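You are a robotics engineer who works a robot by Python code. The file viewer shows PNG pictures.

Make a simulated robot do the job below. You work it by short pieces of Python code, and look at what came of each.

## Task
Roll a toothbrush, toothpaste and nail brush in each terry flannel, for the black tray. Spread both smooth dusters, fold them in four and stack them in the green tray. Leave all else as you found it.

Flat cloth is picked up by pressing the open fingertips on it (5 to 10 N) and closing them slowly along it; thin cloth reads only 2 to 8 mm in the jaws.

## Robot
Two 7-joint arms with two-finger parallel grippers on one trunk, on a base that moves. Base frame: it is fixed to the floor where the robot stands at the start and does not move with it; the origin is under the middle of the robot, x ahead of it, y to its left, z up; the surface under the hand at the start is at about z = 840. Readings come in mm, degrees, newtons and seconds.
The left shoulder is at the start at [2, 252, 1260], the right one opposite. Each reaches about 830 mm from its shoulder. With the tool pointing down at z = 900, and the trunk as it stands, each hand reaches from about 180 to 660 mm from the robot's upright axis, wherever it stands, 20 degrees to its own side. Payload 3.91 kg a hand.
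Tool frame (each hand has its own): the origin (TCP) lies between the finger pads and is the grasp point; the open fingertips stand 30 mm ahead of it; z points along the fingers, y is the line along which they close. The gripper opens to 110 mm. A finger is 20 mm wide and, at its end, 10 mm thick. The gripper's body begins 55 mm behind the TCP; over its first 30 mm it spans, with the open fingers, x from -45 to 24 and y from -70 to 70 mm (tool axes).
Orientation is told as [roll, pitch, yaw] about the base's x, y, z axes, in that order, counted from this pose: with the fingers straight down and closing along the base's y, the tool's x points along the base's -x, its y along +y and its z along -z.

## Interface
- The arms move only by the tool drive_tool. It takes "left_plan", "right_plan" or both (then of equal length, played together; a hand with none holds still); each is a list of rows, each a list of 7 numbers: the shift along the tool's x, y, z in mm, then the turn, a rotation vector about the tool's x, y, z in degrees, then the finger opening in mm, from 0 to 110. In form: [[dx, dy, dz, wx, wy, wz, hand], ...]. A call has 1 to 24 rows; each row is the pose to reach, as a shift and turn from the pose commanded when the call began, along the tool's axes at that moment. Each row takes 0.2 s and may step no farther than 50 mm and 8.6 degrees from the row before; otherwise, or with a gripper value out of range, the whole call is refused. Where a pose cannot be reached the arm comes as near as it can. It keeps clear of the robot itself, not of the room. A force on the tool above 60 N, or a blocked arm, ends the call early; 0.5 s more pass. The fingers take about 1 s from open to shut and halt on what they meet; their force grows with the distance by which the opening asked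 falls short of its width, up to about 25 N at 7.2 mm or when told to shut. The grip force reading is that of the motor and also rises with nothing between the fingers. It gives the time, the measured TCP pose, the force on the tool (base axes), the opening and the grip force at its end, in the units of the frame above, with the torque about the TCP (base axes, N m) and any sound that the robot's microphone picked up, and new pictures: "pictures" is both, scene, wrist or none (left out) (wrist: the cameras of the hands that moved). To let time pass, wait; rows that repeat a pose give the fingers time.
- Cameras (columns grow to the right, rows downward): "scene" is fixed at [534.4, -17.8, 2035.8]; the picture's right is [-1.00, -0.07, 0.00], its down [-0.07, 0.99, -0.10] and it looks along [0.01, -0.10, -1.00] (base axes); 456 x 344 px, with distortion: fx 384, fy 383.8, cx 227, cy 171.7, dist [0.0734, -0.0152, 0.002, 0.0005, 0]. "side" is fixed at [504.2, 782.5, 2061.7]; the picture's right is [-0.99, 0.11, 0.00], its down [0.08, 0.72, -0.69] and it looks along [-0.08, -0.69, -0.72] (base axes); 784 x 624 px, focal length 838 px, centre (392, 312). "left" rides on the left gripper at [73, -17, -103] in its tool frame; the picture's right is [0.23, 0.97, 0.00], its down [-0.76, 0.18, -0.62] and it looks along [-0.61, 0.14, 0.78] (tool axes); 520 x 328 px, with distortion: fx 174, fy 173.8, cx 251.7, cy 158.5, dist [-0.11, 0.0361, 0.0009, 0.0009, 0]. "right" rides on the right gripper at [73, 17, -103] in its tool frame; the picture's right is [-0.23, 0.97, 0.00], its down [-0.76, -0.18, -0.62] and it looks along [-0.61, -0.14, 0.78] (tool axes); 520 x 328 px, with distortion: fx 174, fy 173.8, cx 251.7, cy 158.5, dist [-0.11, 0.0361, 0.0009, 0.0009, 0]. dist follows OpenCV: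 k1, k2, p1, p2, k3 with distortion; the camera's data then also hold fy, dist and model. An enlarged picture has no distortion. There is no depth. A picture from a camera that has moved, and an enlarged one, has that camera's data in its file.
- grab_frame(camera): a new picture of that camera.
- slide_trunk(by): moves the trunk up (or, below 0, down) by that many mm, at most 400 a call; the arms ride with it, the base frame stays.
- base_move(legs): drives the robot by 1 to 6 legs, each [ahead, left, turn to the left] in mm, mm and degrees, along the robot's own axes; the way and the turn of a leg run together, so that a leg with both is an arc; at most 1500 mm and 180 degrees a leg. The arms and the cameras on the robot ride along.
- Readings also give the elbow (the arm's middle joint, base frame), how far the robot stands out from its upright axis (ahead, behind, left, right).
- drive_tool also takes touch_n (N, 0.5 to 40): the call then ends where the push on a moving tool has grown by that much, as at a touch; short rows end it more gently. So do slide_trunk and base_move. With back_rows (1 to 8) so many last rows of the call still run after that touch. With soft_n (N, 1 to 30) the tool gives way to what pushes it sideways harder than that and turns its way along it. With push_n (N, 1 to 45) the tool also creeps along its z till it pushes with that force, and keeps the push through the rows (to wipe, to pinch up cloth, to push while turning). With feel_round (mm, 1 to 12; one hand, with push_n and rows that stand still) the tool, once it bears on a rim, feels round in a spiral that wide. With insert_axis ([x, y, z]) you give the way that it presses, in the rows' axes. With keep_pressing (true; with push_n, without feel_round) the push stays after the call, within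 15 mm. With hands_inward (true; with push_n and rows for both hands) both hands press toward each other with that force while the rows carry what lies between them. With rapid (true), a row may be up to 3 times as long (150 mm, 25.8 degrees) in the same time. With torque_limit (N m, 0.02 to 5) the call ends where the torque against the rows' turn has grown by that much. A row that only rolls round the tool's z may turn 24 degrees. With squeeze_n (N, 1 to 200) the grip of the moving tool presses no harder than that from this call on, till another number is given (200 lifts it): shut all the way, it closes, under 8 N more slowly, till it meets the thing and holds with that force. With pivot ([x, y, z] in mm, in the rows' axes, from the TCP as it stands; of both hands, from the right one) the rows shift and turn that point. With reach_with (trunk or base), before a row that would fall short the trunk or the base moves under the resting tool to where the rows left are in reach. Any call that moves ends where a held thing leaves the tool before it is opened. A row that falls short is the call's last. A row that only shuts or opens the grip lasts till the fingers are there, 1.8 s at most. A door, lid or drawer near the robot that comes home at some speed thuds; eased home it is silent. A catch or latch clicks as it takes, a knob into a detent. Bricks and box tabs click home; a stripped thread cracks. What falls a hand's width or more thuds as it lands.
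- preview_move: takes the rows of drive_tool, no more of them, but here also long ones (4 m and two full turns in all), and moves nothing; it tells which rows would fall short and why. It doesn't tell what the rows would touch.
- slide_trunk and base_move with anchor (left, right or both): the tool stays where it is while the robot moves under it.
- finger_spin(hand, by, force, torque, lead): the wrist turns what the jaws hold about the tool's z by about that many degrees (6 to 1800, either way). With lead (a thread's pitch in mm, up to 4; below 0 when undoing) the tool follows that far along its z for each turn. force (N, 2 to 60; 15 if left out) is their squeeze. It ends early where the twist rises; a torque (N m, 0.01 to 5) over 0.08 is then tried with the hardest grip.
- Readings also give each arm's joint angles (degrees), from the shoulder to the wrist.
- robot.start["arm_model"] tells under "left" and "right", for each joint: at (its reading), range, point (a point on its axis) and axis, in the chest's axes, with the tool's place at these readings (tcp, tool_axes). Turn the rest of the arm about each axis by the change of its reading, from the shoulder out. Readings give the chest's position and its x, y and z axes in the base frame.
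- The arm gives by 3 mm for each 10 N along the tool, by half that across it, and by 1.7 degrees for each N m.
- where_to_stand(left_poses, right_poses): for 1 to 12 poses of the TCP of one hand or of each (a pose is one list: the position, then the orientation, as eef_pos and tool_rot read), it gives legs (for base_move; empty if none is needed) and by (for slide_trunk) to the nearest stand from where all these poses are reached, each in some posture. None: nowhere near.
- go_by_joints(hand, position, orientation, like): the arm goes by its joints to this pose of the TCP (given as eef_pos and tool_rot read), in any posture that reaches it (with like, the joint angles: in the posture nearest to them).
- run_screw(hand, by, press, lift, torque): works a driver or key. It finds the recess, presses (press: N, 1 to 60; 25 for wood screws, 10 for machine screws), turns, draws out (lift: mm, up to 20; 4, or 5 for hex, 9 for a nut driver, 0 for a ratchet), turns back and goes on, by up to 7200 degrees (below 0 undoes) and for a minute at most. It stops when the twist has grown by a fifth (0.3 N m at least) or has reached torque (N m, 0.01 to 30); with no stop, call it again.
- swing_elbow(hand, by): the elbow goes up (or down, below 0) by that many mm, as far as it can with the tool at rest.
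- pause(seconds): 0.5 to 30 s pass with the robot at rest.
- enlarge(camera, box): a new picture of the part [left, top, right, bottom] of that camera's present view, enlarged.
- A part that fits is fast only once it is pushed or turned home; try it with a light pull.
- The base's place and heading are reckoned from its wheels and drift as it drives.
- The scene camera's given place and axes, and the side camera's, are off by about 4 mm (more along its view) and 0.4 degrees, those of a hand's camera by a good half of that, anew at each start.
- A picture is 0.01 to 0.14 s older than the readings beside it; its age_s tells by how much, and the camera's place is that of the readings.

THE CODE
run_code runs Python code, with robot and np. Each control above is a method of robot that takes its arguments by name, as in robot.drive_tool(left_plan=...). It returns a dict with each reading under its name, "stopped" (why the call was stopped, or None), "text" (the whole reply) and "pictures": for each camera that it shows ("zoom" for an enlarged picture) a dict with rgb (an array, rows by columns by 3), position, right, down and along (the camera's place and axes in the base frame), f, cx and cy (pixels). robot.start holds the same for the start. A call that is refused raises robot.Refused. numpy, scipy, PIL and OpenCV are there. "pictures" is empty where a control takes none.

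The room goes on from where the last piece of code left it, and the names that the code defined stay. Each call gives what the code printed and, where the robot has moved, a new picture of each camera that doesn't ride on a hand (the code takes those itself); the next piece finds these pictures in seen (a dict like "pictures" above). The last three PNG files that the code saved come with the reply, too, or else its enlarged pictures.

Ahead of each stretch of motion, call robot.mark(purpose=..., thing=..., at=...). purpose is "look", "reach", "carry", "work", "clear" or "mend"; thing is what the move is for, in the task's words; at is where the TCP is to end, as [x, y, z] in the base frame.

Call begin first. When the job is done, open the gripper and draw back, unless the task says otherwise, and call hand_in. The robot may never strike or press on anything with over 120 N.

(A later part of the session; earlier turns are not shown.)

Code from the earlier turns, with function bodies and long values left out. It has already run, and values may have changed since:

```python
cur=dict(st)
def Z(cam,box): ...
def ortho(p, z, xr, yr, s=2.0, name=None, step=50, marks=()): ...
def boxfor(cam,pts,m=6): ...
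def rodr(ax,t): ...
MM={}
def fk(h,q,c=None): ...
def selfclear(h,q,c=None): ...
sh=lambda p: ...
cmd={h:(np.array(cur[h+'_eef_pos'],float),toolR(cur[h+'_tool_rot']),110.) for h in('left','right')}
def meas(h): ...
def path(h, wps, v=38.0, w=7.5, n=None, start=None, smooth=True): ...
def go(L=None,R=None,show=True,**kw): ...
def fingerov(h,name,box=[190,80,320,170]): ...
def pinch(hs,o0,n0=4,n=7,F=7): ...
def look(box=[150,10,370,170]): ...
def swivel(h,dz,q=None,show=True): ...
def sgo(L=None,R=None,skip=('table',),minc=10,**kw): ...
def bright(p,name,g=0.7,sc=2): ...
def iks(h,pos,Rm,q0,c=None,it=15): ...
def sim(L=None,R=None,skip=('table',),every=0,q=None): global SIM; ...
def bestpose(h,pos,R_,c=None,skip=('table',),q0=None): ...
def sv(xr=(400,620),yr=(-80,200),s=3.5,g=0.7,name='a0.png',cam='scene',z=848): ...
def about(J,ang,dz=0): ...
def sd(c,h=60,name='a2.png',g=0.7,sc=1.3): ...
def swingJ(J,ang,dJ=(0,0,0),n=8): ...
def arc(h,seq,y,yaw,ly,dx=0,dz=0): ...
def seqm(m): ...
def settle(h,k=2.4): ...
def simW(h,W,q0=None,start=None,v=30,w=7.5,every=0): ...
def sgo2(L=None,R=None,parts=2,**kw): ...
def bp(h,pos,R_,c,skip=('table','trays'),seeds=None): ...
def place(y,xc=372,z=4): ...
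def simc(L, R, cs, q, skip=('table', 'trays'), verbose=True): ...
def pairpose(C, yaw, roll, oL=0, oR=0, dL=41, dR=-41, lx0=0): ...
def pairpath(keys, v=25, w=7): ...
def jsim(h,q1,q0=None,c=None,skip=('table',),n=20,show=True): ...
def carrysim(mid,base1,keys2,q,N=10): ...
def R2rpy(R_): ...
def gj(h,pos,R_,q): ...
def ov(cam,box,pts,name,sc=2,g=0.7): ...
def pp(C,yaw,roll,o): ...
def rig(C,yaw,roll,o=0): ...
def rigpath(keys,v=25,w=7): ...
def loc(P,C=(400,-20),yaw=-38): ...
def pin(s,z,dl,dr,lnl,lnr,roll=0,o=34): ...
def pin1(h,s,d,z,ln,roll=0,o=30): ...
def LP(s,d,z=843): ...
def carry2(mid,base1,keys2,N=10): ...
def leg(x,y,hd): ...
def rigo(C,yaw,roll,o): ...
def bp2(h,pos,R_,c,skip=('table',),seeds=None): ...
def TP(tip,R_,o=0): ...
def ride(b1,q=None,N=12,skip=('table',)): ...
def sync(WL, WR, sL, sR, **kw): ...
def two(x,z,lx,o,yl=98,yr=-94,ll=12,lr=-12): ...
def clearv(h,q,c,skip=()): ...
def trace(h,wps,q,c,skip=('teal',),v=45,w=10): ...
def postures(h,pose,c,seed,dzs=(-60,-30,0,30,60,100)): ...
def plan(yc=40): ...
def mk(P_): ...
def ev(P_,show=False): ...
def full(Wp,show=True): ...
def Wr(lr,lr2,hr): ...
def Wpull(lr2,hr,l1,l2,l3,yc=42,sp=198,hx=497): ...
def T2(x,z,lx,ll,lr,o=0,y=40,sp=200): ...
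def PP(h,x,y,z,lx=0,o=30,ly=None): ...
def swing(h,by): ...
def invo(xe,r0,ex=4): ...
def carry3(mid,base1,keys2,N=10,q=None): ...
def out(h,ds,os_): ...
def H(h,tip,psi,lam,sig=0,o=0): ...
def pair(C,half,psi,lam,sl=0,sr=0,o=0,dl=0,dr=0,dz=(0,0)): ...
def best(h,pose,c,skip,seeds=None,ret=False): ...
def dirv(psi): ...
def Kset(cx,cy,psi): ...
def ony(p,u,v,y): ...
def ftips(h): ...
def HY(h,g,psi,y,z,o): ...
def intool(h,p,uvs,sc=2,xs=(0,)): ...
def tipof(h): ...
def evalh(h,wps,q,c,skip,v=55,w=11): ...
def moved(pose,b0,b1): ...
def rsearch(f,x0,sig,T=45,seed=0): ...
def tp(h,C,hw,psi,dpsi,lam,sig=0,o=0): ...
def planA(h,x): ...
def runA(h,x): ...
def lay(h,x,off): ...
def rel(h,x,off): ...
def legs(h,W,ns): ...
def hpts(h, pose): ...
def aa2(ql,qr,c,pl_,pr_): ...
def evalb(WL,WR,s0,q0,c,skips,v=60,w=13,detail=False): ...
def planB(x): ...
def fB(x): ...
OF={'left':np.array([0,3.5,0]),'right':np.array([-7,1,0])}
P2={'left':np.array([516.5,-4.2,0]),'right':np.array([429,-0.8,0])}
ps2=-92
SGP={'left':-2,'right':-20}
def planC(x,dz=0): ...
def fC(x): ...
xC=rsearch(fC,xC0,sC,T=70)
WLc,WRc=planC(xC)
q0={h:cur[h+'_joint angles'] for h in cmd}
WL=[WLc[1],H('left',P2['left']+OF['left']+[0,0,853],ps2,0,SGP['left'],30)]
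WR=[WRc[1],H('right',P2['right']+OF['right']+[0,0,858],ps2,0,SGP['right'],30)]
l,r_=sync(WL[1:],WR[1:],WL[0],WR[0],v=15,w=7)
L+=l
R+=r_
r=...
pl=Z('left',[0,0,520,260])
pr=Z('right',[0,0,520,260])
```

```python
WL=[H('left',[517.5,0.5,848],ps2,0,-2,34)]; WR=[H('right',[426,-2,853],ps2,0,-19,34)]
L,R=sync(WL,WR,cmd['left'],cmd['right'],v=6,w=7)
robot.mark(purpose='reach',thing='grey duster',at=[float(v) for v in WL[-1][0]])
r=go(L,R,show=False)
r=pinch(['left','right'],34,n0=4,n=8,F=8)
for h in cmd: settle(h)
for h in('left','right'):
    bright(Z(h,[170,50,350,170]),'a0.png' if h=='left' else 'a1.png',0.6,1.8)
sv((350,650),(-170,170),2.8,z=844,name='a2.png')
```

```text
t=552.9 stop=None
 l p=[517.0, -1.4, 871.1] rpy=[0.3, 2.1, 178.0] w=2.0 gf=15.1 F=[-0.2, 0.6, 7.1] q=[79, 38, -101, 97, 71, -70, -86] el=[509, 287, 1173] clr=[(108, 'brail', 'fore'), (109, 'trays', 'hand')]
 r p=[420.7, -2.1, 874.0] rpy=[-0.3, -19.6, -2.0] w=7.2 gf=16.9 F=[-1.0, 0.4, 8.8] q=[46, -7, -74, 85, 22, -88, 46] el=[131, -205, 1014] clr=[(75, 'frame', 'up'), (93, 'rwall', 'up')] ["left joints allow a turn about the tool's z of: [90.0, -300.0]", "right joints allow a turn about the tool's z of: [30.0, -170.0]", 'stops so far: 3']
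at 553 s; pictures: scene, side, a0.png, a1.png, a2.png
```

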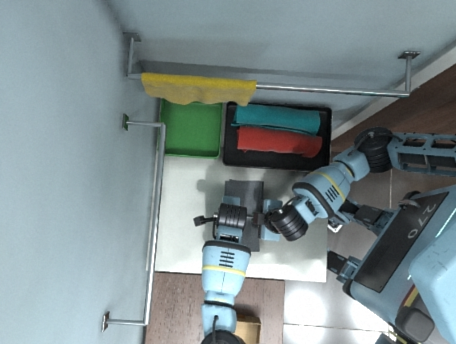

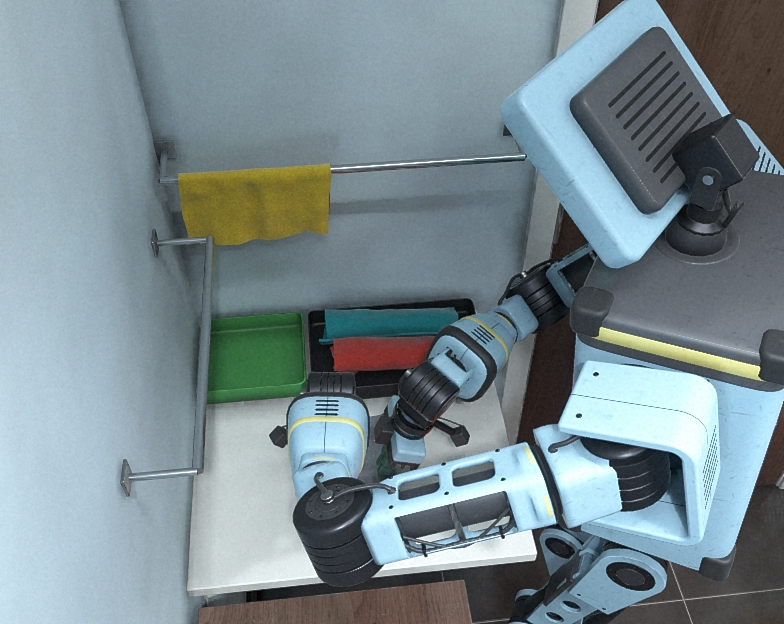

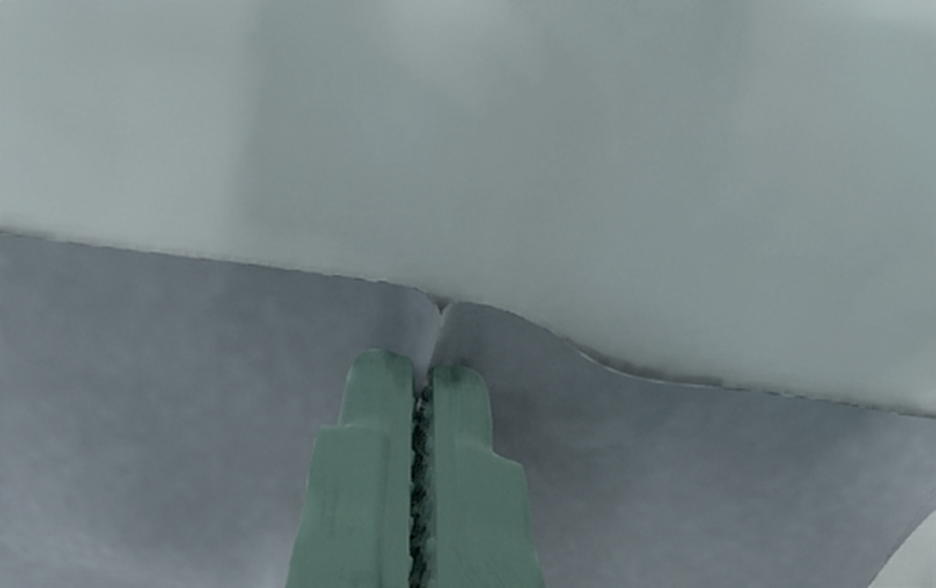

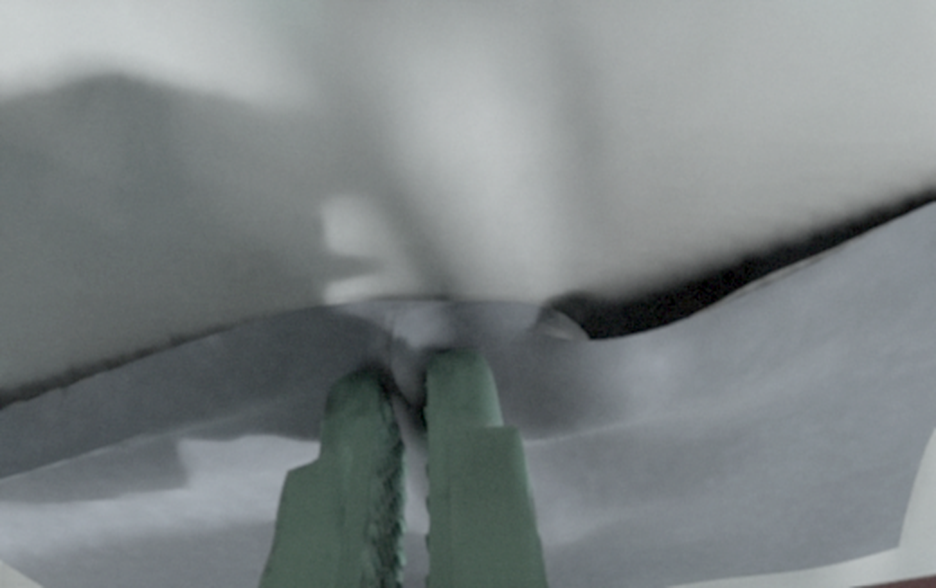

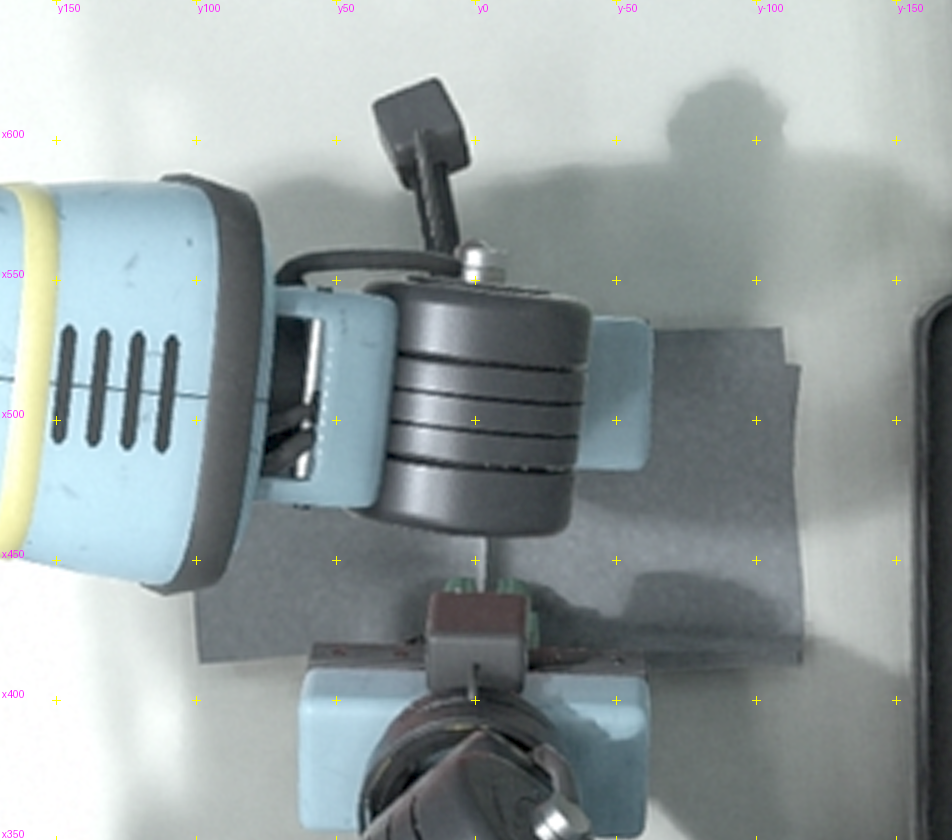

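```python
tl,tr_=tipof('left'),tipof('right'); print(tl,tr_)
WL=[H('left',[tl[0]+2,tl[1]-3,885],ps2,-4,-3)]; WR=[H('right',[tr_[0]+2,tr_[1]-3,888],ps2,-2,-20)]
L,R=sync(WL,WR,cmd['left'],cmd['right'],v=16,w=6)
robot.mark(purpose='work',thing='grey duster',at=[float(v) for v in WL[-1][0]])
r=sgo(L,R,skip=('table','trays'))
for h in('left','right'):
    bright(Z(h,[130,20,390,190]),'a0.png' if h=='left' else 'a1.png',0.55,2)
sv((350,650),(-170,170),2.8,z=844,name='a2.png')
```

```text
[518.09314456  -1.59534811 838.16222581] [430.75179681  -2.60819114 842.07199715]
sim left {'c': (90, 'brail', 'fore', 2), 's': 228, 'e': 0.2} [ 83.  42. -99. 103.  72. -71. -85.] [ 512.  307. 1193.]
sim right {'c': (72, 'frame', 'up', 2), 's': 61, 'e': 0.3} [ 49.  -8. -72.  89.  23. -95.  47.] [ 143. -208. 1027.]
sim arm-arm 16
preview: every row is in reach
t=554.1 stop=None
 l p=[518.9, -1.6, 915.2] rpy=[3.8, 3.1, 178.1] w=2.0 gf=15.3 F=[-0.1, -0.4, 0.3] q=[82, 42, -99, 103, 72, -71, -85] el=[513, 307, 1192] clr=[(90, 'brail', 'fore'), (137, 'bwall', 'hand')]
 r p=[423.7, -4.8, 916.1] rpy=[-2.3, -19.6, -0.9] w=2.2 gf=15.6 F=[-0.5, 0.3, 0.1] q=[49, -8, -72, 89, 23, -95, 46] el=[145, -207, 1027] clr=[(73, 'frame', 'up'), (91, 'rwall', 'up')] ["left joints allow a turn about the tool's z of: [90.0, -290.0]", "right joints allow a turn about the tool's z of: [30.0, -170.0]", 'stops so far: 3']
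at 554 s; pictures: scene, side, a0.png, a1.png, a2.png
```

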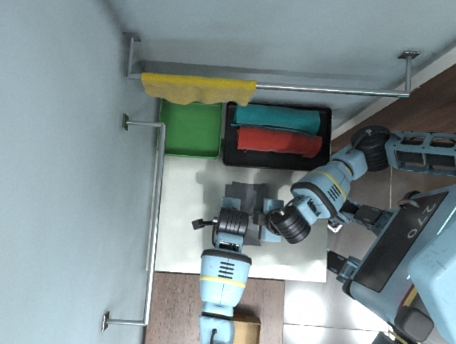

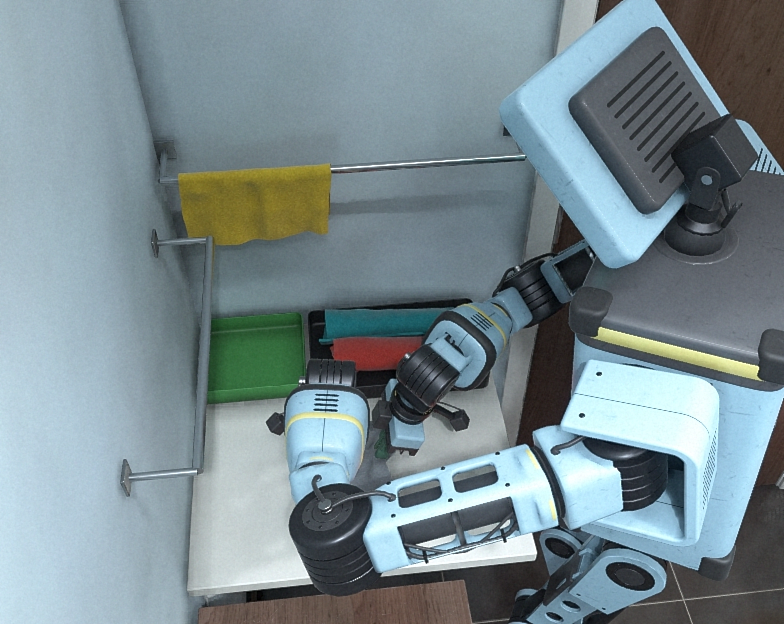

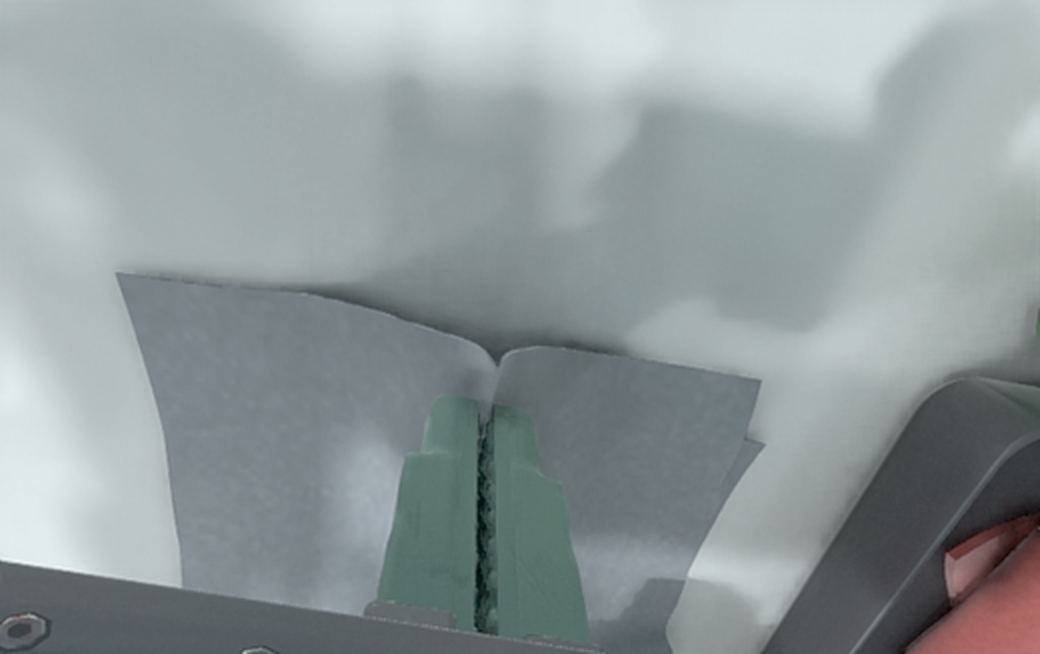

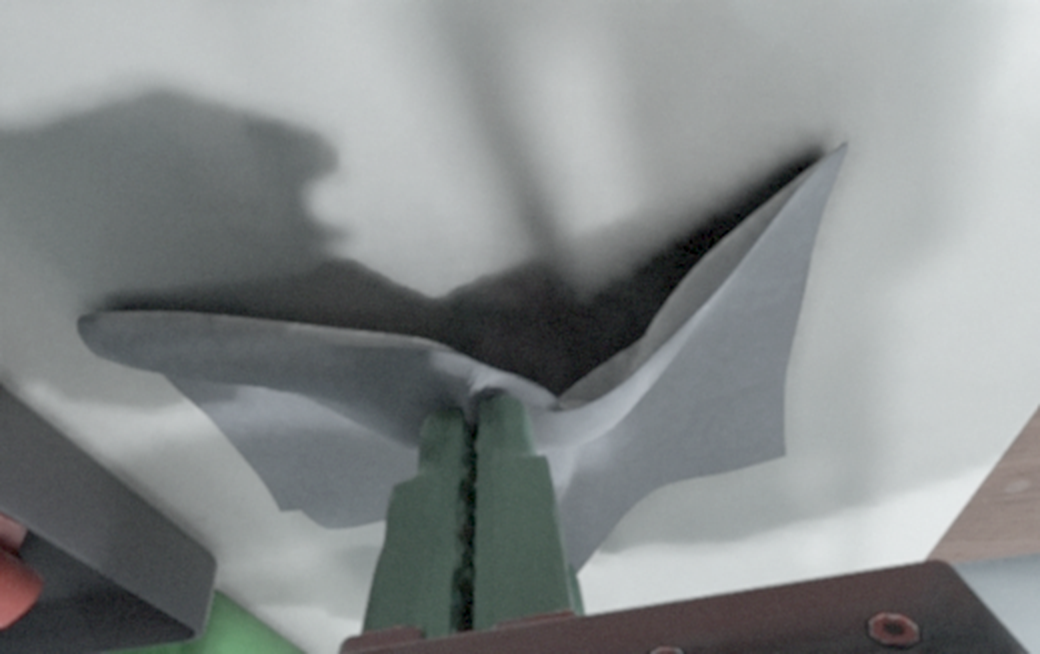

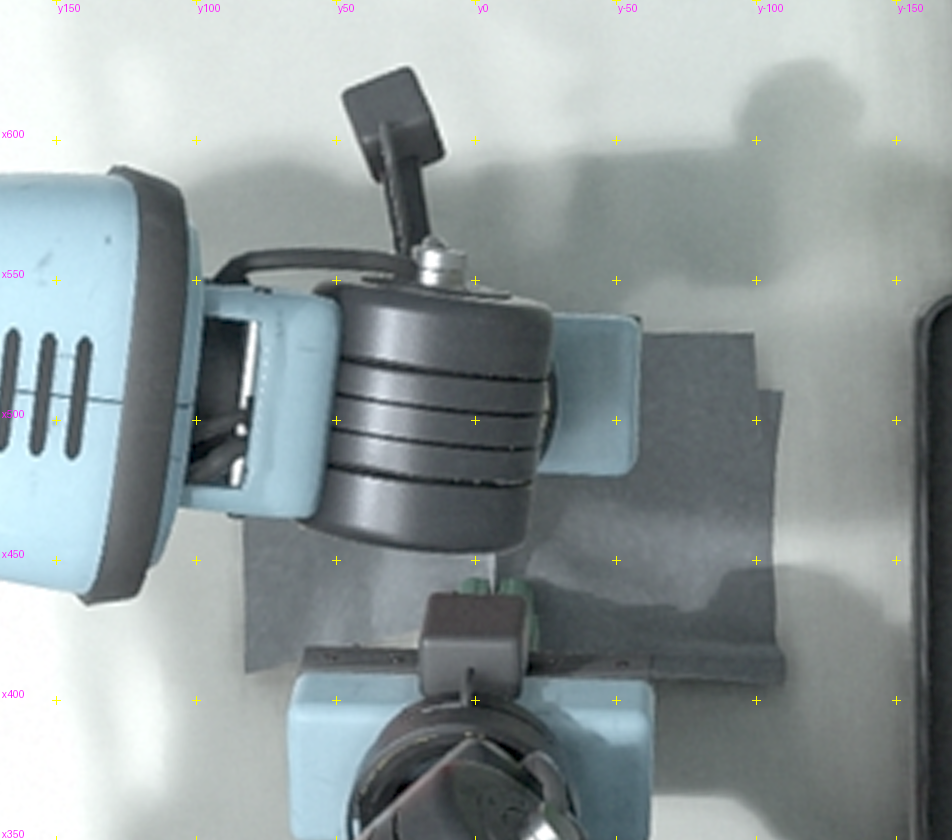

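```python
tl=tipof('left')
WL=[H('left',tl,ps2,-4,20)]
L=path('left',WL,v=25,w=6)
robot.mark(purpose='look',thing='grey duster',at=[float(v) for v in WL[-1][0]])
r=sgo(L,None,skip=('table','trays'))
pl=Z('left',[150,50,370,190]); bright(pl,'a0.png',0.5,2.2)
sv((350,650),(-170,170),2.8,z=844,name='a2.png'); sd([475,0,860],110,'a1.png')
```

```text
sim left {'c': (52, 'brail', 'fore', 3), 's': 227, 'e': 0} [  79.   39.  -93.   83.   99.  -76. -109.] [ 511.  291. 1178.]
sim arm-arm 36
preview: every row is in reach
t=556.0 stop=None
 l p=[531.5, -2.3, 912.1] rpy=[4.3, -19.8, 176.4] w=2.0 gf=14.8 F=[-2.4, -0.5, 0.3] q=[79, 39, -92, 83, 98, -77, -109] el=[510, 292, 1175] clr=[(53, 'brail', 'fore'), (85, 'bwall', 'hand')]
 r p=[423.6, -5.0, 915.7] rpy=[-2.2, -19.7, -0.9] w=2.2 gf=15.3 F=[1.8, 0.2, 0.1] q=[49, -8, -72, 89, 23, -95, 46] el=[144, -207, 1027] clr=[(73, 'frame', 'up'), (91, 'rwall', 'up')] ["left joints allow a turn about the tool's z of: [60.0, -300.0]", 'stops so far: 3']
at 556 s; pictures: scene, side, a0.png, a2.png, a1.png
```

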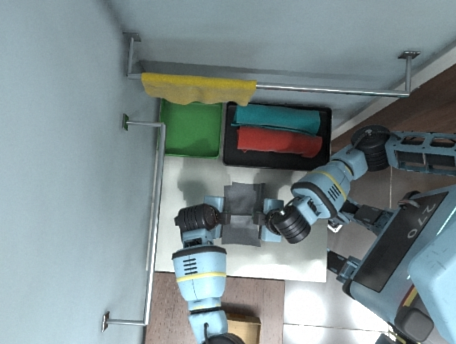

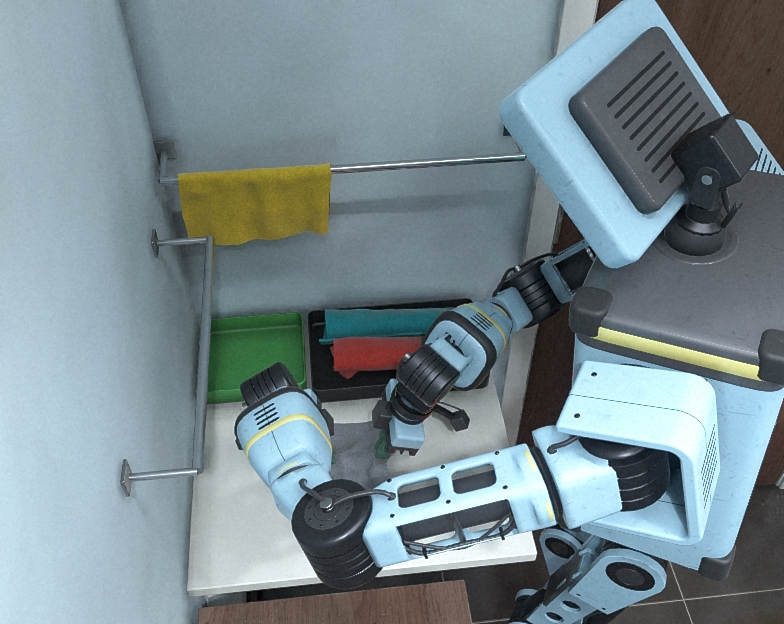

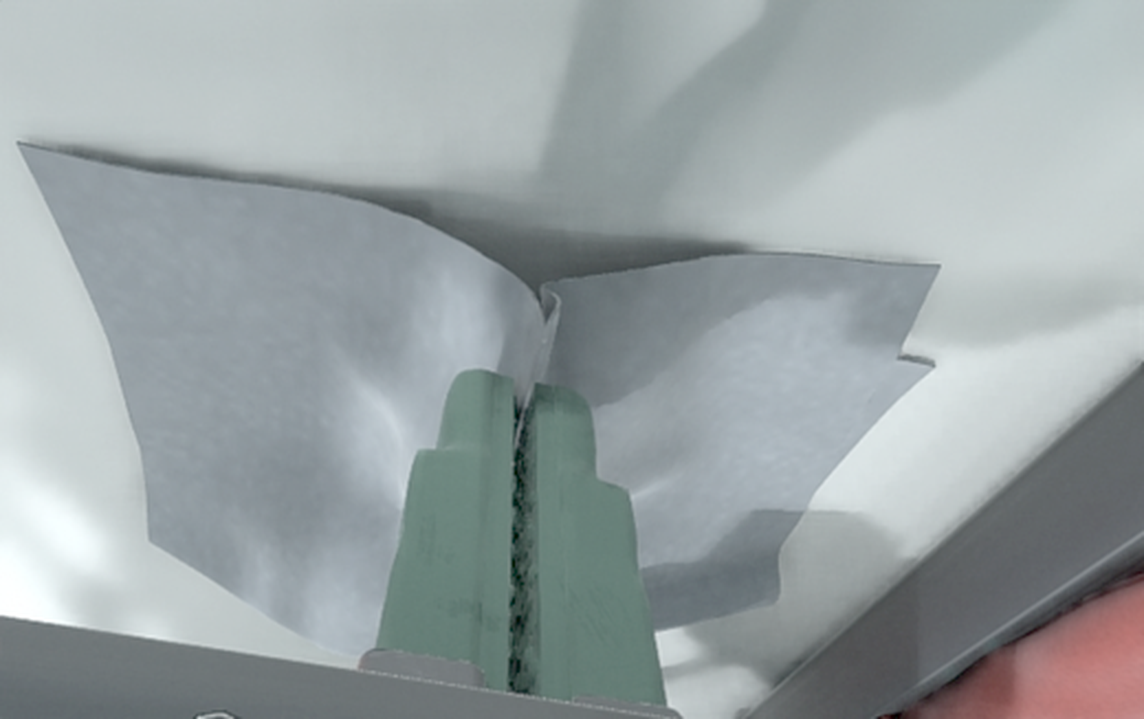

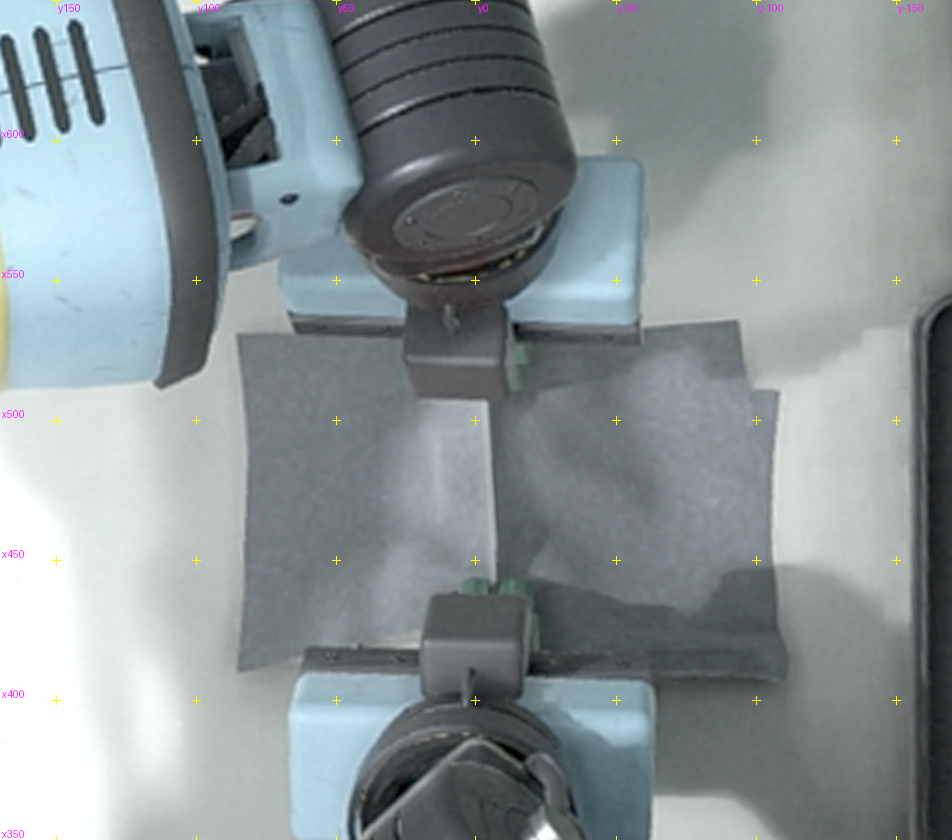

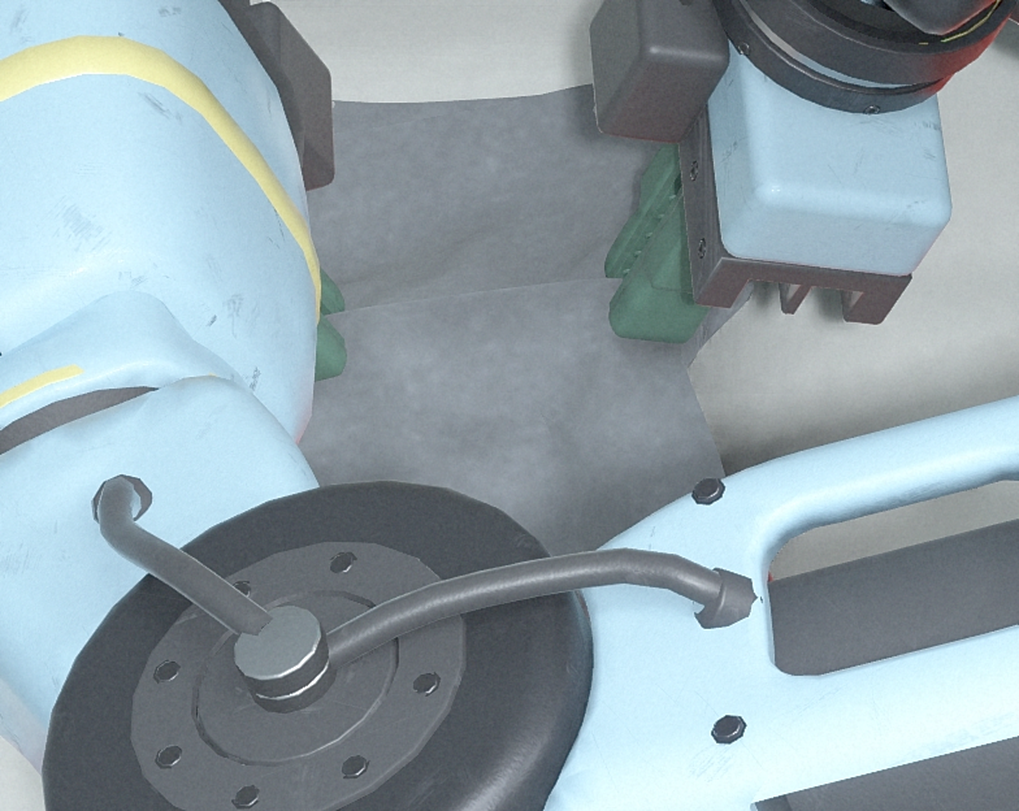

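```python
def evalb(WL,WR,s0,q0,c,skips,v=60,w=13,detail=False):
    q={h:np.array(q0[h],float) for h in q0}; s=dict(s0); out=[]
    for k,(wl,wr) in enumerate(zip(WL,WR)):
        L,R=sync([wl],[wr],s['left'],s['right'],v=v,w=w); m={'left':(1e9,),'right':(1e9,)}; am=1e9
        for pl_,pr_ in zip(L,R):
            for h,p in(('left',pl_),('right',pr_)):
                q[h],e,er=iks(h,p[0],p[1],q[h],c); rg=MM[h][4]; cl=clearv(h,q[h],c,skips)
                m[h]=min(m[h],(cl[0]+(15 if cl[2]=='hand' else 5),cl[1]+' '+cl[2]),(selfclear(h,q[h],c)-5,'self'),(round(4*min((q[h]-rg[:,0]).min(),(rg[:,1]-q[h]).min())-2),'jl'),(round(30+6*(q[h][1]+10)),'j2'),(round(50-15*(e+er-.3)),'err'))
            am=min(am,aa2(q['left'],q['right'],c,pl_,pr_)+22)
        out.append((m['left'][0],m['right'][0],am)); s={'left':wl,'right':wr}
        if detail: print(k,m['left'],m['right'],round(am),q['left'].round().astype(int).tolist(),q['right'].round().astype(int).tolist(),fk('right',q['right'],c)[0][3].round().astype(int).tolist())
    return np.array(out,float),q
SG={'left':-9,'right':-34}; TX={'left':659,'right':597}; OF={'left':np.array([1.5,3,0]),'right':np.array([-7,0,0])}
P2={'left':np.array([495,-9,0]),'right':np.array([433,-9,0])}
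def planD(x,dz=0):
    W={}
    for h,y in(('left',x[:9]),('right',x[9:])):
        o_=OF[h]; zt=(856 if h=='left' else 859)+dz; sg_=SG[h]
        W[h]=[H(h,P2[h]+o_+[0,0,845],ps2,0,sg_,30),H(h,P2[h]+o_+[8,-12,905],ps2,y[0],sg_),H(h,np.array([TX[h]-45+y[1],-135,958])+o_,-90+y[2],y[3],sg_),
              H(h,np.array([TX[h],-240,955])+o_,-90+y[4],y[5],sg_),H(h,np.array([TX[h],-330,915+dz])+o_,-90+y[6],y[7],sg_),
              H(h,np.array([TX[h],-266,zt])+o_,-90+y[8],-40,sg_),H(h,np.array([TX[h],-238,zt+3])+o_,-90+y[8],-40,sg_,14),H(h,np.array([TX[h]-20,-180,925])+o_,-90+y[8],-40,sg_,16)]
    return W['left'],W['right']
xD0=np.array([-10,0,0,-35,0,-50,0,-55,0]*2,float); sD=np.array([6,15,4,8,3,8,3,6,2]*2,float)
q0={h:cur[h+'_joint angles'] for h in cmd}
def tie(x): return np.r_[x[:9],x[:9]]
def fD(x):
    o,q=evalb(*planD(tie(x)),cmd,q0,None,('table','trays'),v=50,w=12); o=np.minimum(o,40)
    return o.min(axis=0).sum()*.7+o.mean()*1.5-(((x-xD0[:9])/sD[:9])**2).sum()*.4
xD=tie(rsearch(fD,xD0[:9],sD[:9],T=40)); print(xD[:9].round())
o,q=evalb(*planD(xD),cmd,q0,None,('table','trays'),v=30,w=7,detail=True)
```

```text
evals 127 score 116.2
[-11.  -3.   4. -43.   4. -68.   6. -70.   4.]
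0 (54, 'err') (53, 'j2') 44 [80, 37, -104, 104, 61, -73, -74] [42, 0, -79, 95, 9, -80, 53] [96, -231, 994]
1 (54, 'err') (54, 'err') 44 [83, 45, -99, 113, 62, -68, -74] [49, -4, -79, 98, 8, -95, 49] [133, -224, 1021]
2 (54, 'err') (44, 'j2') 44 [79, 42, -89, 93, 63, -37, -80] [66, -8, -85, 77, 6, -91, 30] [192, -238, 1099]
3 (40, 'bwall hand') (33, 'j2') 43 [90, 22, -125, 64, 90, 15, -83] [70, -9, -96, 56, -5, -82, 26] [202, -233, 1115]
4 (41, 'bwall hand') (22, 'frame up') 43 [76, -5, -135, 15, 58, 24, -33] [69, -3, -99, 49, -8, -69, 30] [185, -263, 1104]
5 (36, 'bwall hand') (23, 'frame up') 43 [83, 1, -131, 28, -29, 22, 40] [65, -5, -87, 50, 9, -61, 30] [182, -253, 1093]
6 (36, 'bwall hand') (45, 'frame up') 43 [87, 8, -130, 43, -40, 16, 49] [65, -7, -87, 50, 8, -64, 31] [187, -240, 1092]
7 (37, 'brail fore') (36, 'frame up') 43 [100, 24, -130, 75, -87, 14, 95] [68, -6, -86, 67, 10, -80, 31] [191, -249, 1104]
at 556 s; pictures: none, as the robot has not moved
```

```python
tl,tr_=tipof('left'),tipof('right')
WL=[H('left',[tl[0]-6,-3,874],ps2,-2,10,40),H('left',[500,-5,862],ps2,0,-4,52),H('left',[496.5,-5,850],ps2,0,-9,52)]
WR=[H('right',tr_+[-1,-1,-3],ps2,-1,-26),H('right',tr_+[-3,-2,-7],ps2,0,-33),H('right',tr_+[-4,-2,-9],ps2,0,-34)]
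L=legs('left',WL,(3,3,2)); R=legs('right',WR,(3,3,2))
o,q=evalb(WL,WR,cmd,q0,None,('table','trays'),v=10,w=4,detail=True)
robot.mark(purpose='mend',thing='grey duster',at=[float(v) for v in WL[-1][0]])
r=sgo(L,R,skip=('table','trays'))
for h in('left','right'):
    bright(Z(h,[130,20,390,190]),'a0.png' if h=='left' else 'a1.png',0.55,2)
sv((350,650),(-170,170),2.8,z=844,name='a2.png')
```

```text
0 (54, 'err') (49, 'j2') 76 [80, 40, -96, 92, 87, -73, -98] [47, -5, -74, 94, 18, -91, 49] [129, -219, 1016]
1 (54, 'err') (51, 'err') 50 [81, 38, -101, 103, 69, -73, -80] [45, -1, -76, 98, 12, -86, 52] [110, -231, 1004]
2 (54, 'err') (53, 'frame up') 43 [80, 37, -104, 105, 61, -74, -74] [44, -1, -77, 99, 11, -85, 52] [107, -232, 1003]
sim left {'c': (59, 'brail', 'fore', 0), 's': 216, 'e': 0} [  80.   37. -104.  105.   61.  -73.  -74.] [ 510.  281. 1176.]
sim right {'c': (48, 'frame', 'up', 6), 's': 66, 'e': 0} [ 44.  -1. -77.  99.  11. -85.  52.] [ 107. -232. 1003.]
sim arm-arm 19
preview: every row is in reach
t=558.1 stop=None
 l p=[493.4, -4.3, 878.7] rpy=[0.0, 9.1, 178.0] w=51.8 gf=0.1 F=[-0.2, -0.4, 0.0] q=[80, 37, -104, 105, 61, -73, -74] el=[510, 281, 1177] clr=[(107, 'brail', 'up'), (109, 'trays', 'hand')]
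 r p=[413.0, -7.8, 903.7] rpy=[0.2, -33.4, -2.1] w=2.2 gf=15.4 F=[-0.4, 0.1, 0.2] q=[44, -1, -76, 98, 11, -85, 52] el=[107, -231, 1003] clr=[(49, 'frame', 'up'), (67, 'rwall', 'up')] ["left joints allow a turn about the tool's z of: [110.0, -290.0]", "right joints allow a turn about the tool's z of: [50.0, -170.0]", 'stops so far: 3']
at 558 s; pictures: scene, side, a0.png, a1.png, a2.png
```

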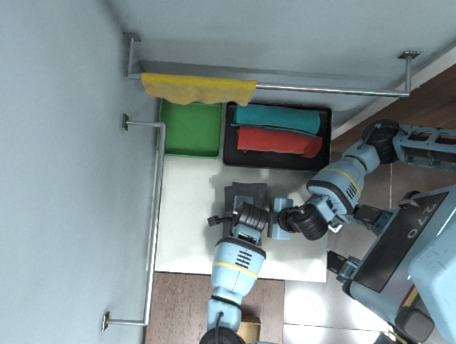

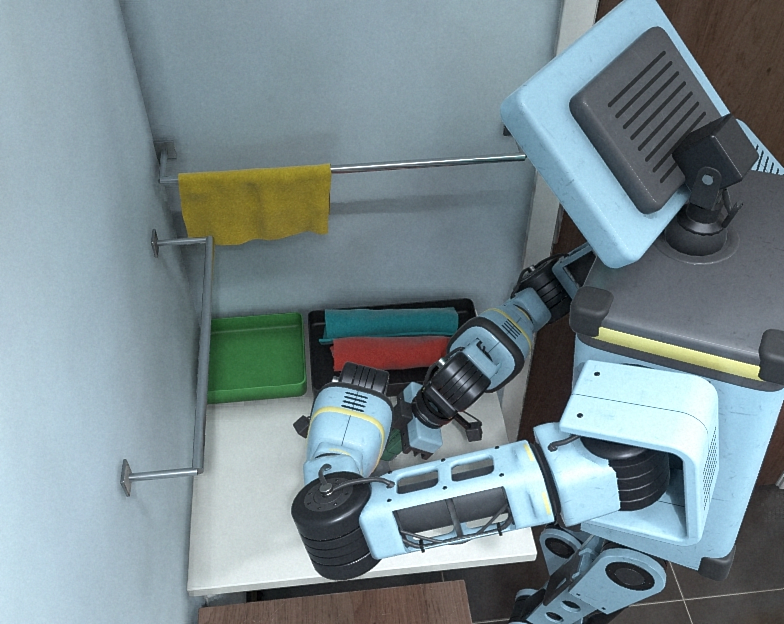

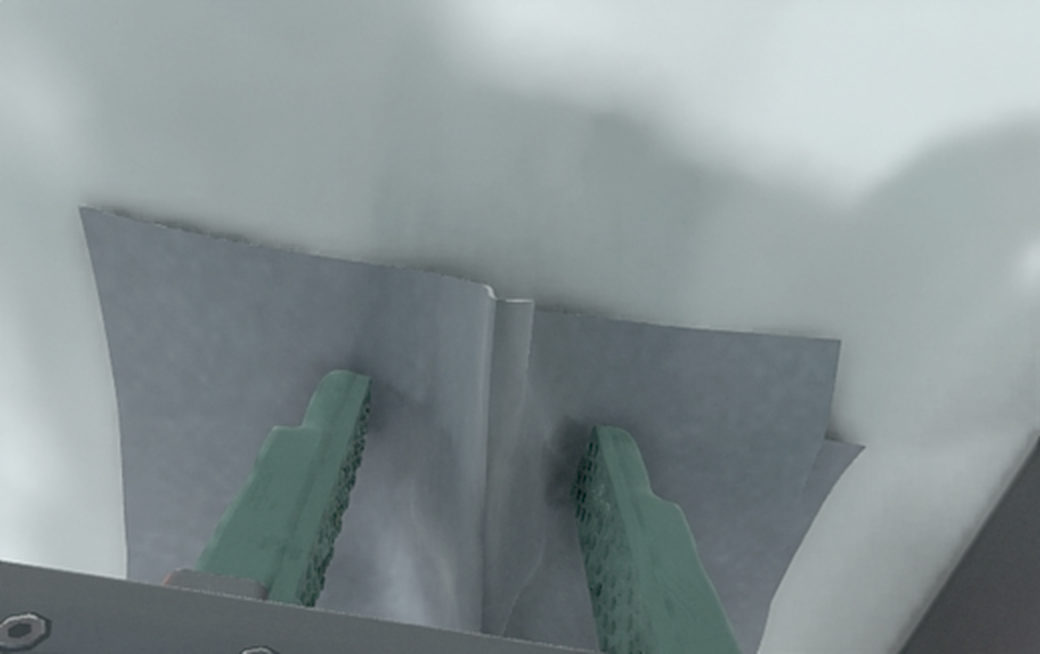

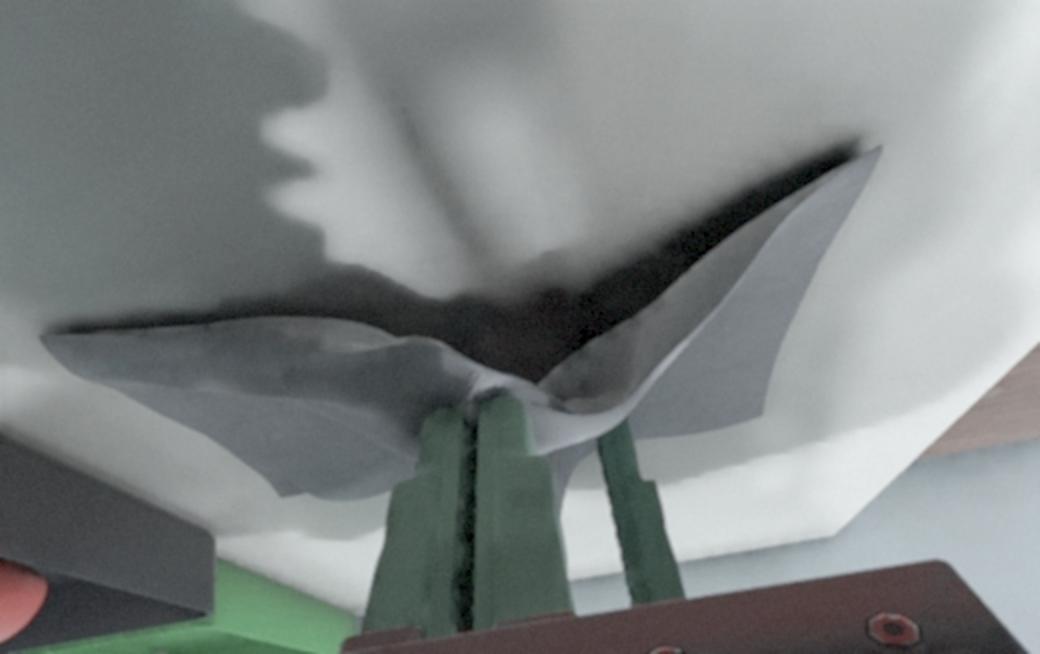

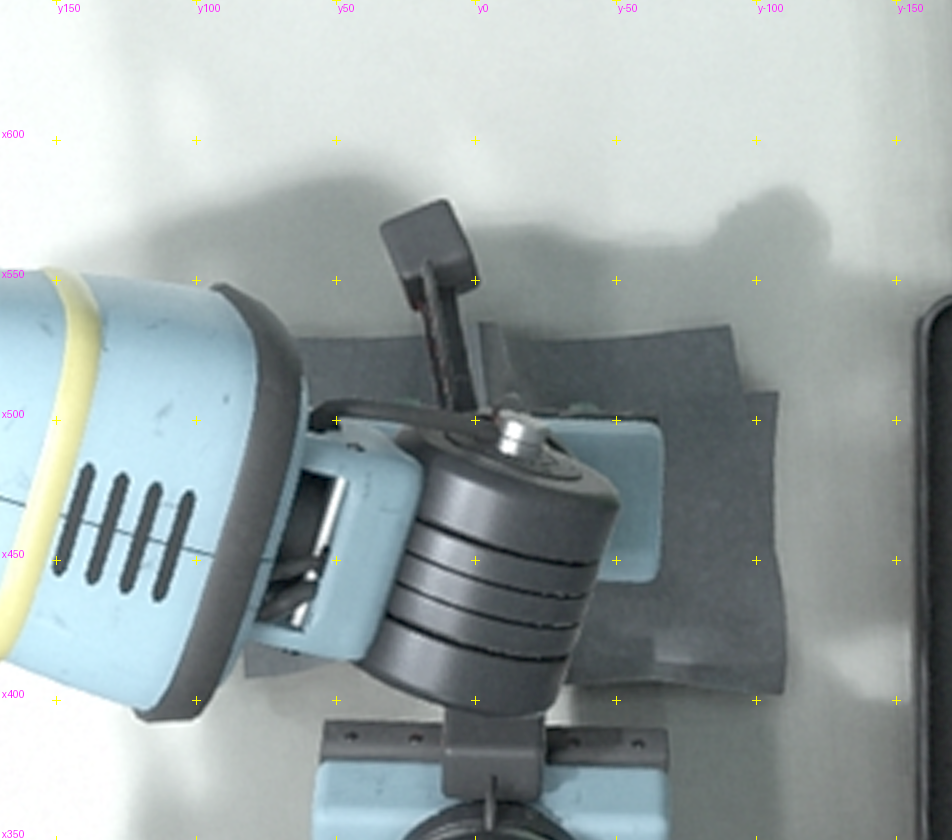

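```python
pl=Z('left',[215,70,295,150]); bright(pl,'a0.png',0.5,2.0)
pC=Z('scene',boxfor('scene',[[560,30,860],[490,-45,860]])); bright(pC,'a1.png',0.5,2.2); print(pl['rgb'].shape,pC['rgb'].shape)
```

```text
(327, 520, 3) (347, 456, 3)
at 558 s; pictures: a0.png, a1.png
```

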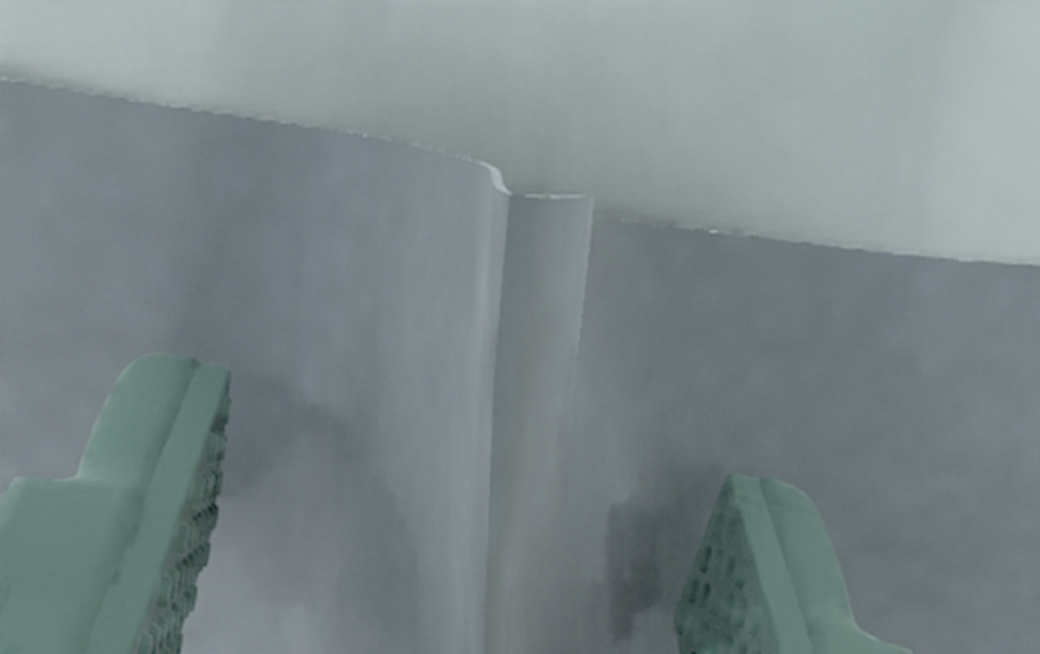

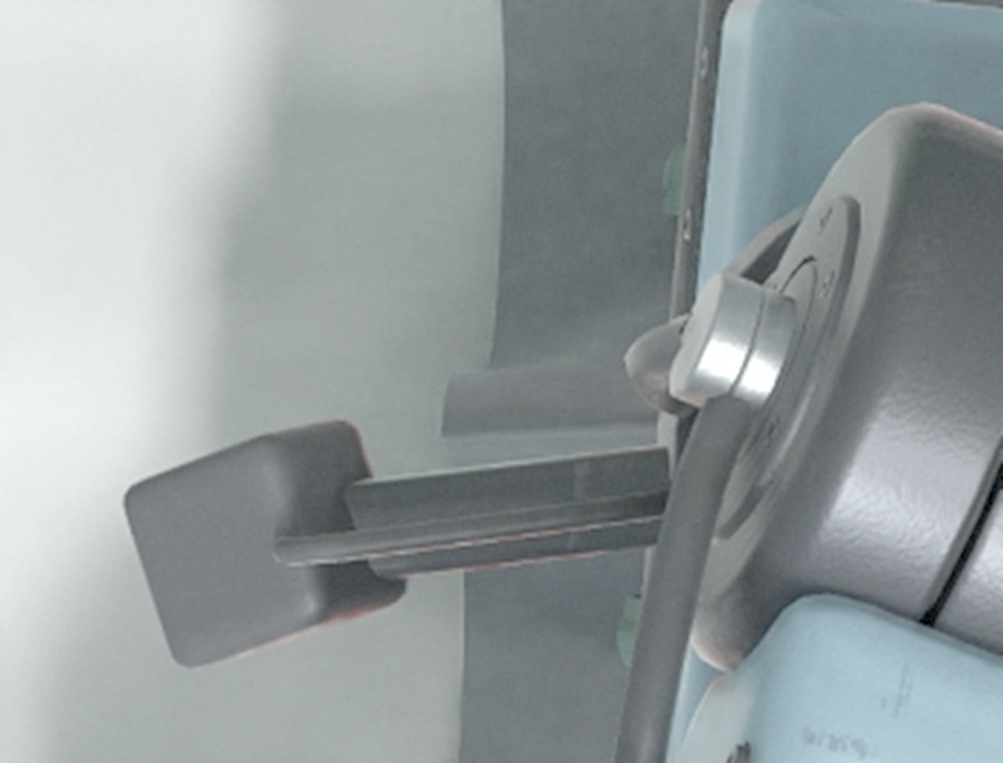

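```python
robot.mark(purpose='mend',thing='grey duster',at=[493,-4,872])
r=pinch(['left'],52,n0=4,n=10,F=8); settle('left')
for h in('left','right'):
    bright(Z(h,[130,20,390,190]),'a0.png' if h=='left' else 'a1.png',0.55,2)
sv((350,650),(-170,170),2.8,z=844,name='a2.png')
```

```text
t=563.5 stop=None
 l p=[494.7, -5.2, 872.0] rpy=[0.2, 9.1, 178.0] w=3.2 gf=15.0 F=[-0.6, -0.1, 6.3] q=[80, 37, -104, 104, 61, -72, -75] el=[509, 280, 1172] clr=[(105, 'trays', 'hand'), (109, 'brail', 'up')]
 r p=[412.6, -7.8, 903.6] rpy=[0.2, -33.4, -2.2] w=2.2 gf=15.2 F=[-0.4, 0.3, -0.3] q=[44, -1, -76, 98, 11, -85, 52] el=[107, -231, 1003] clr=[(49, 'frame', 'up'), (67, 'rwall', 'up')] ["left joints allow a turn about the tool's z of: [110.0, -290.0]", 'stops so far: 3']
at 564 s; pictures: scene, side, a0.png, a1.png, a2.png
```

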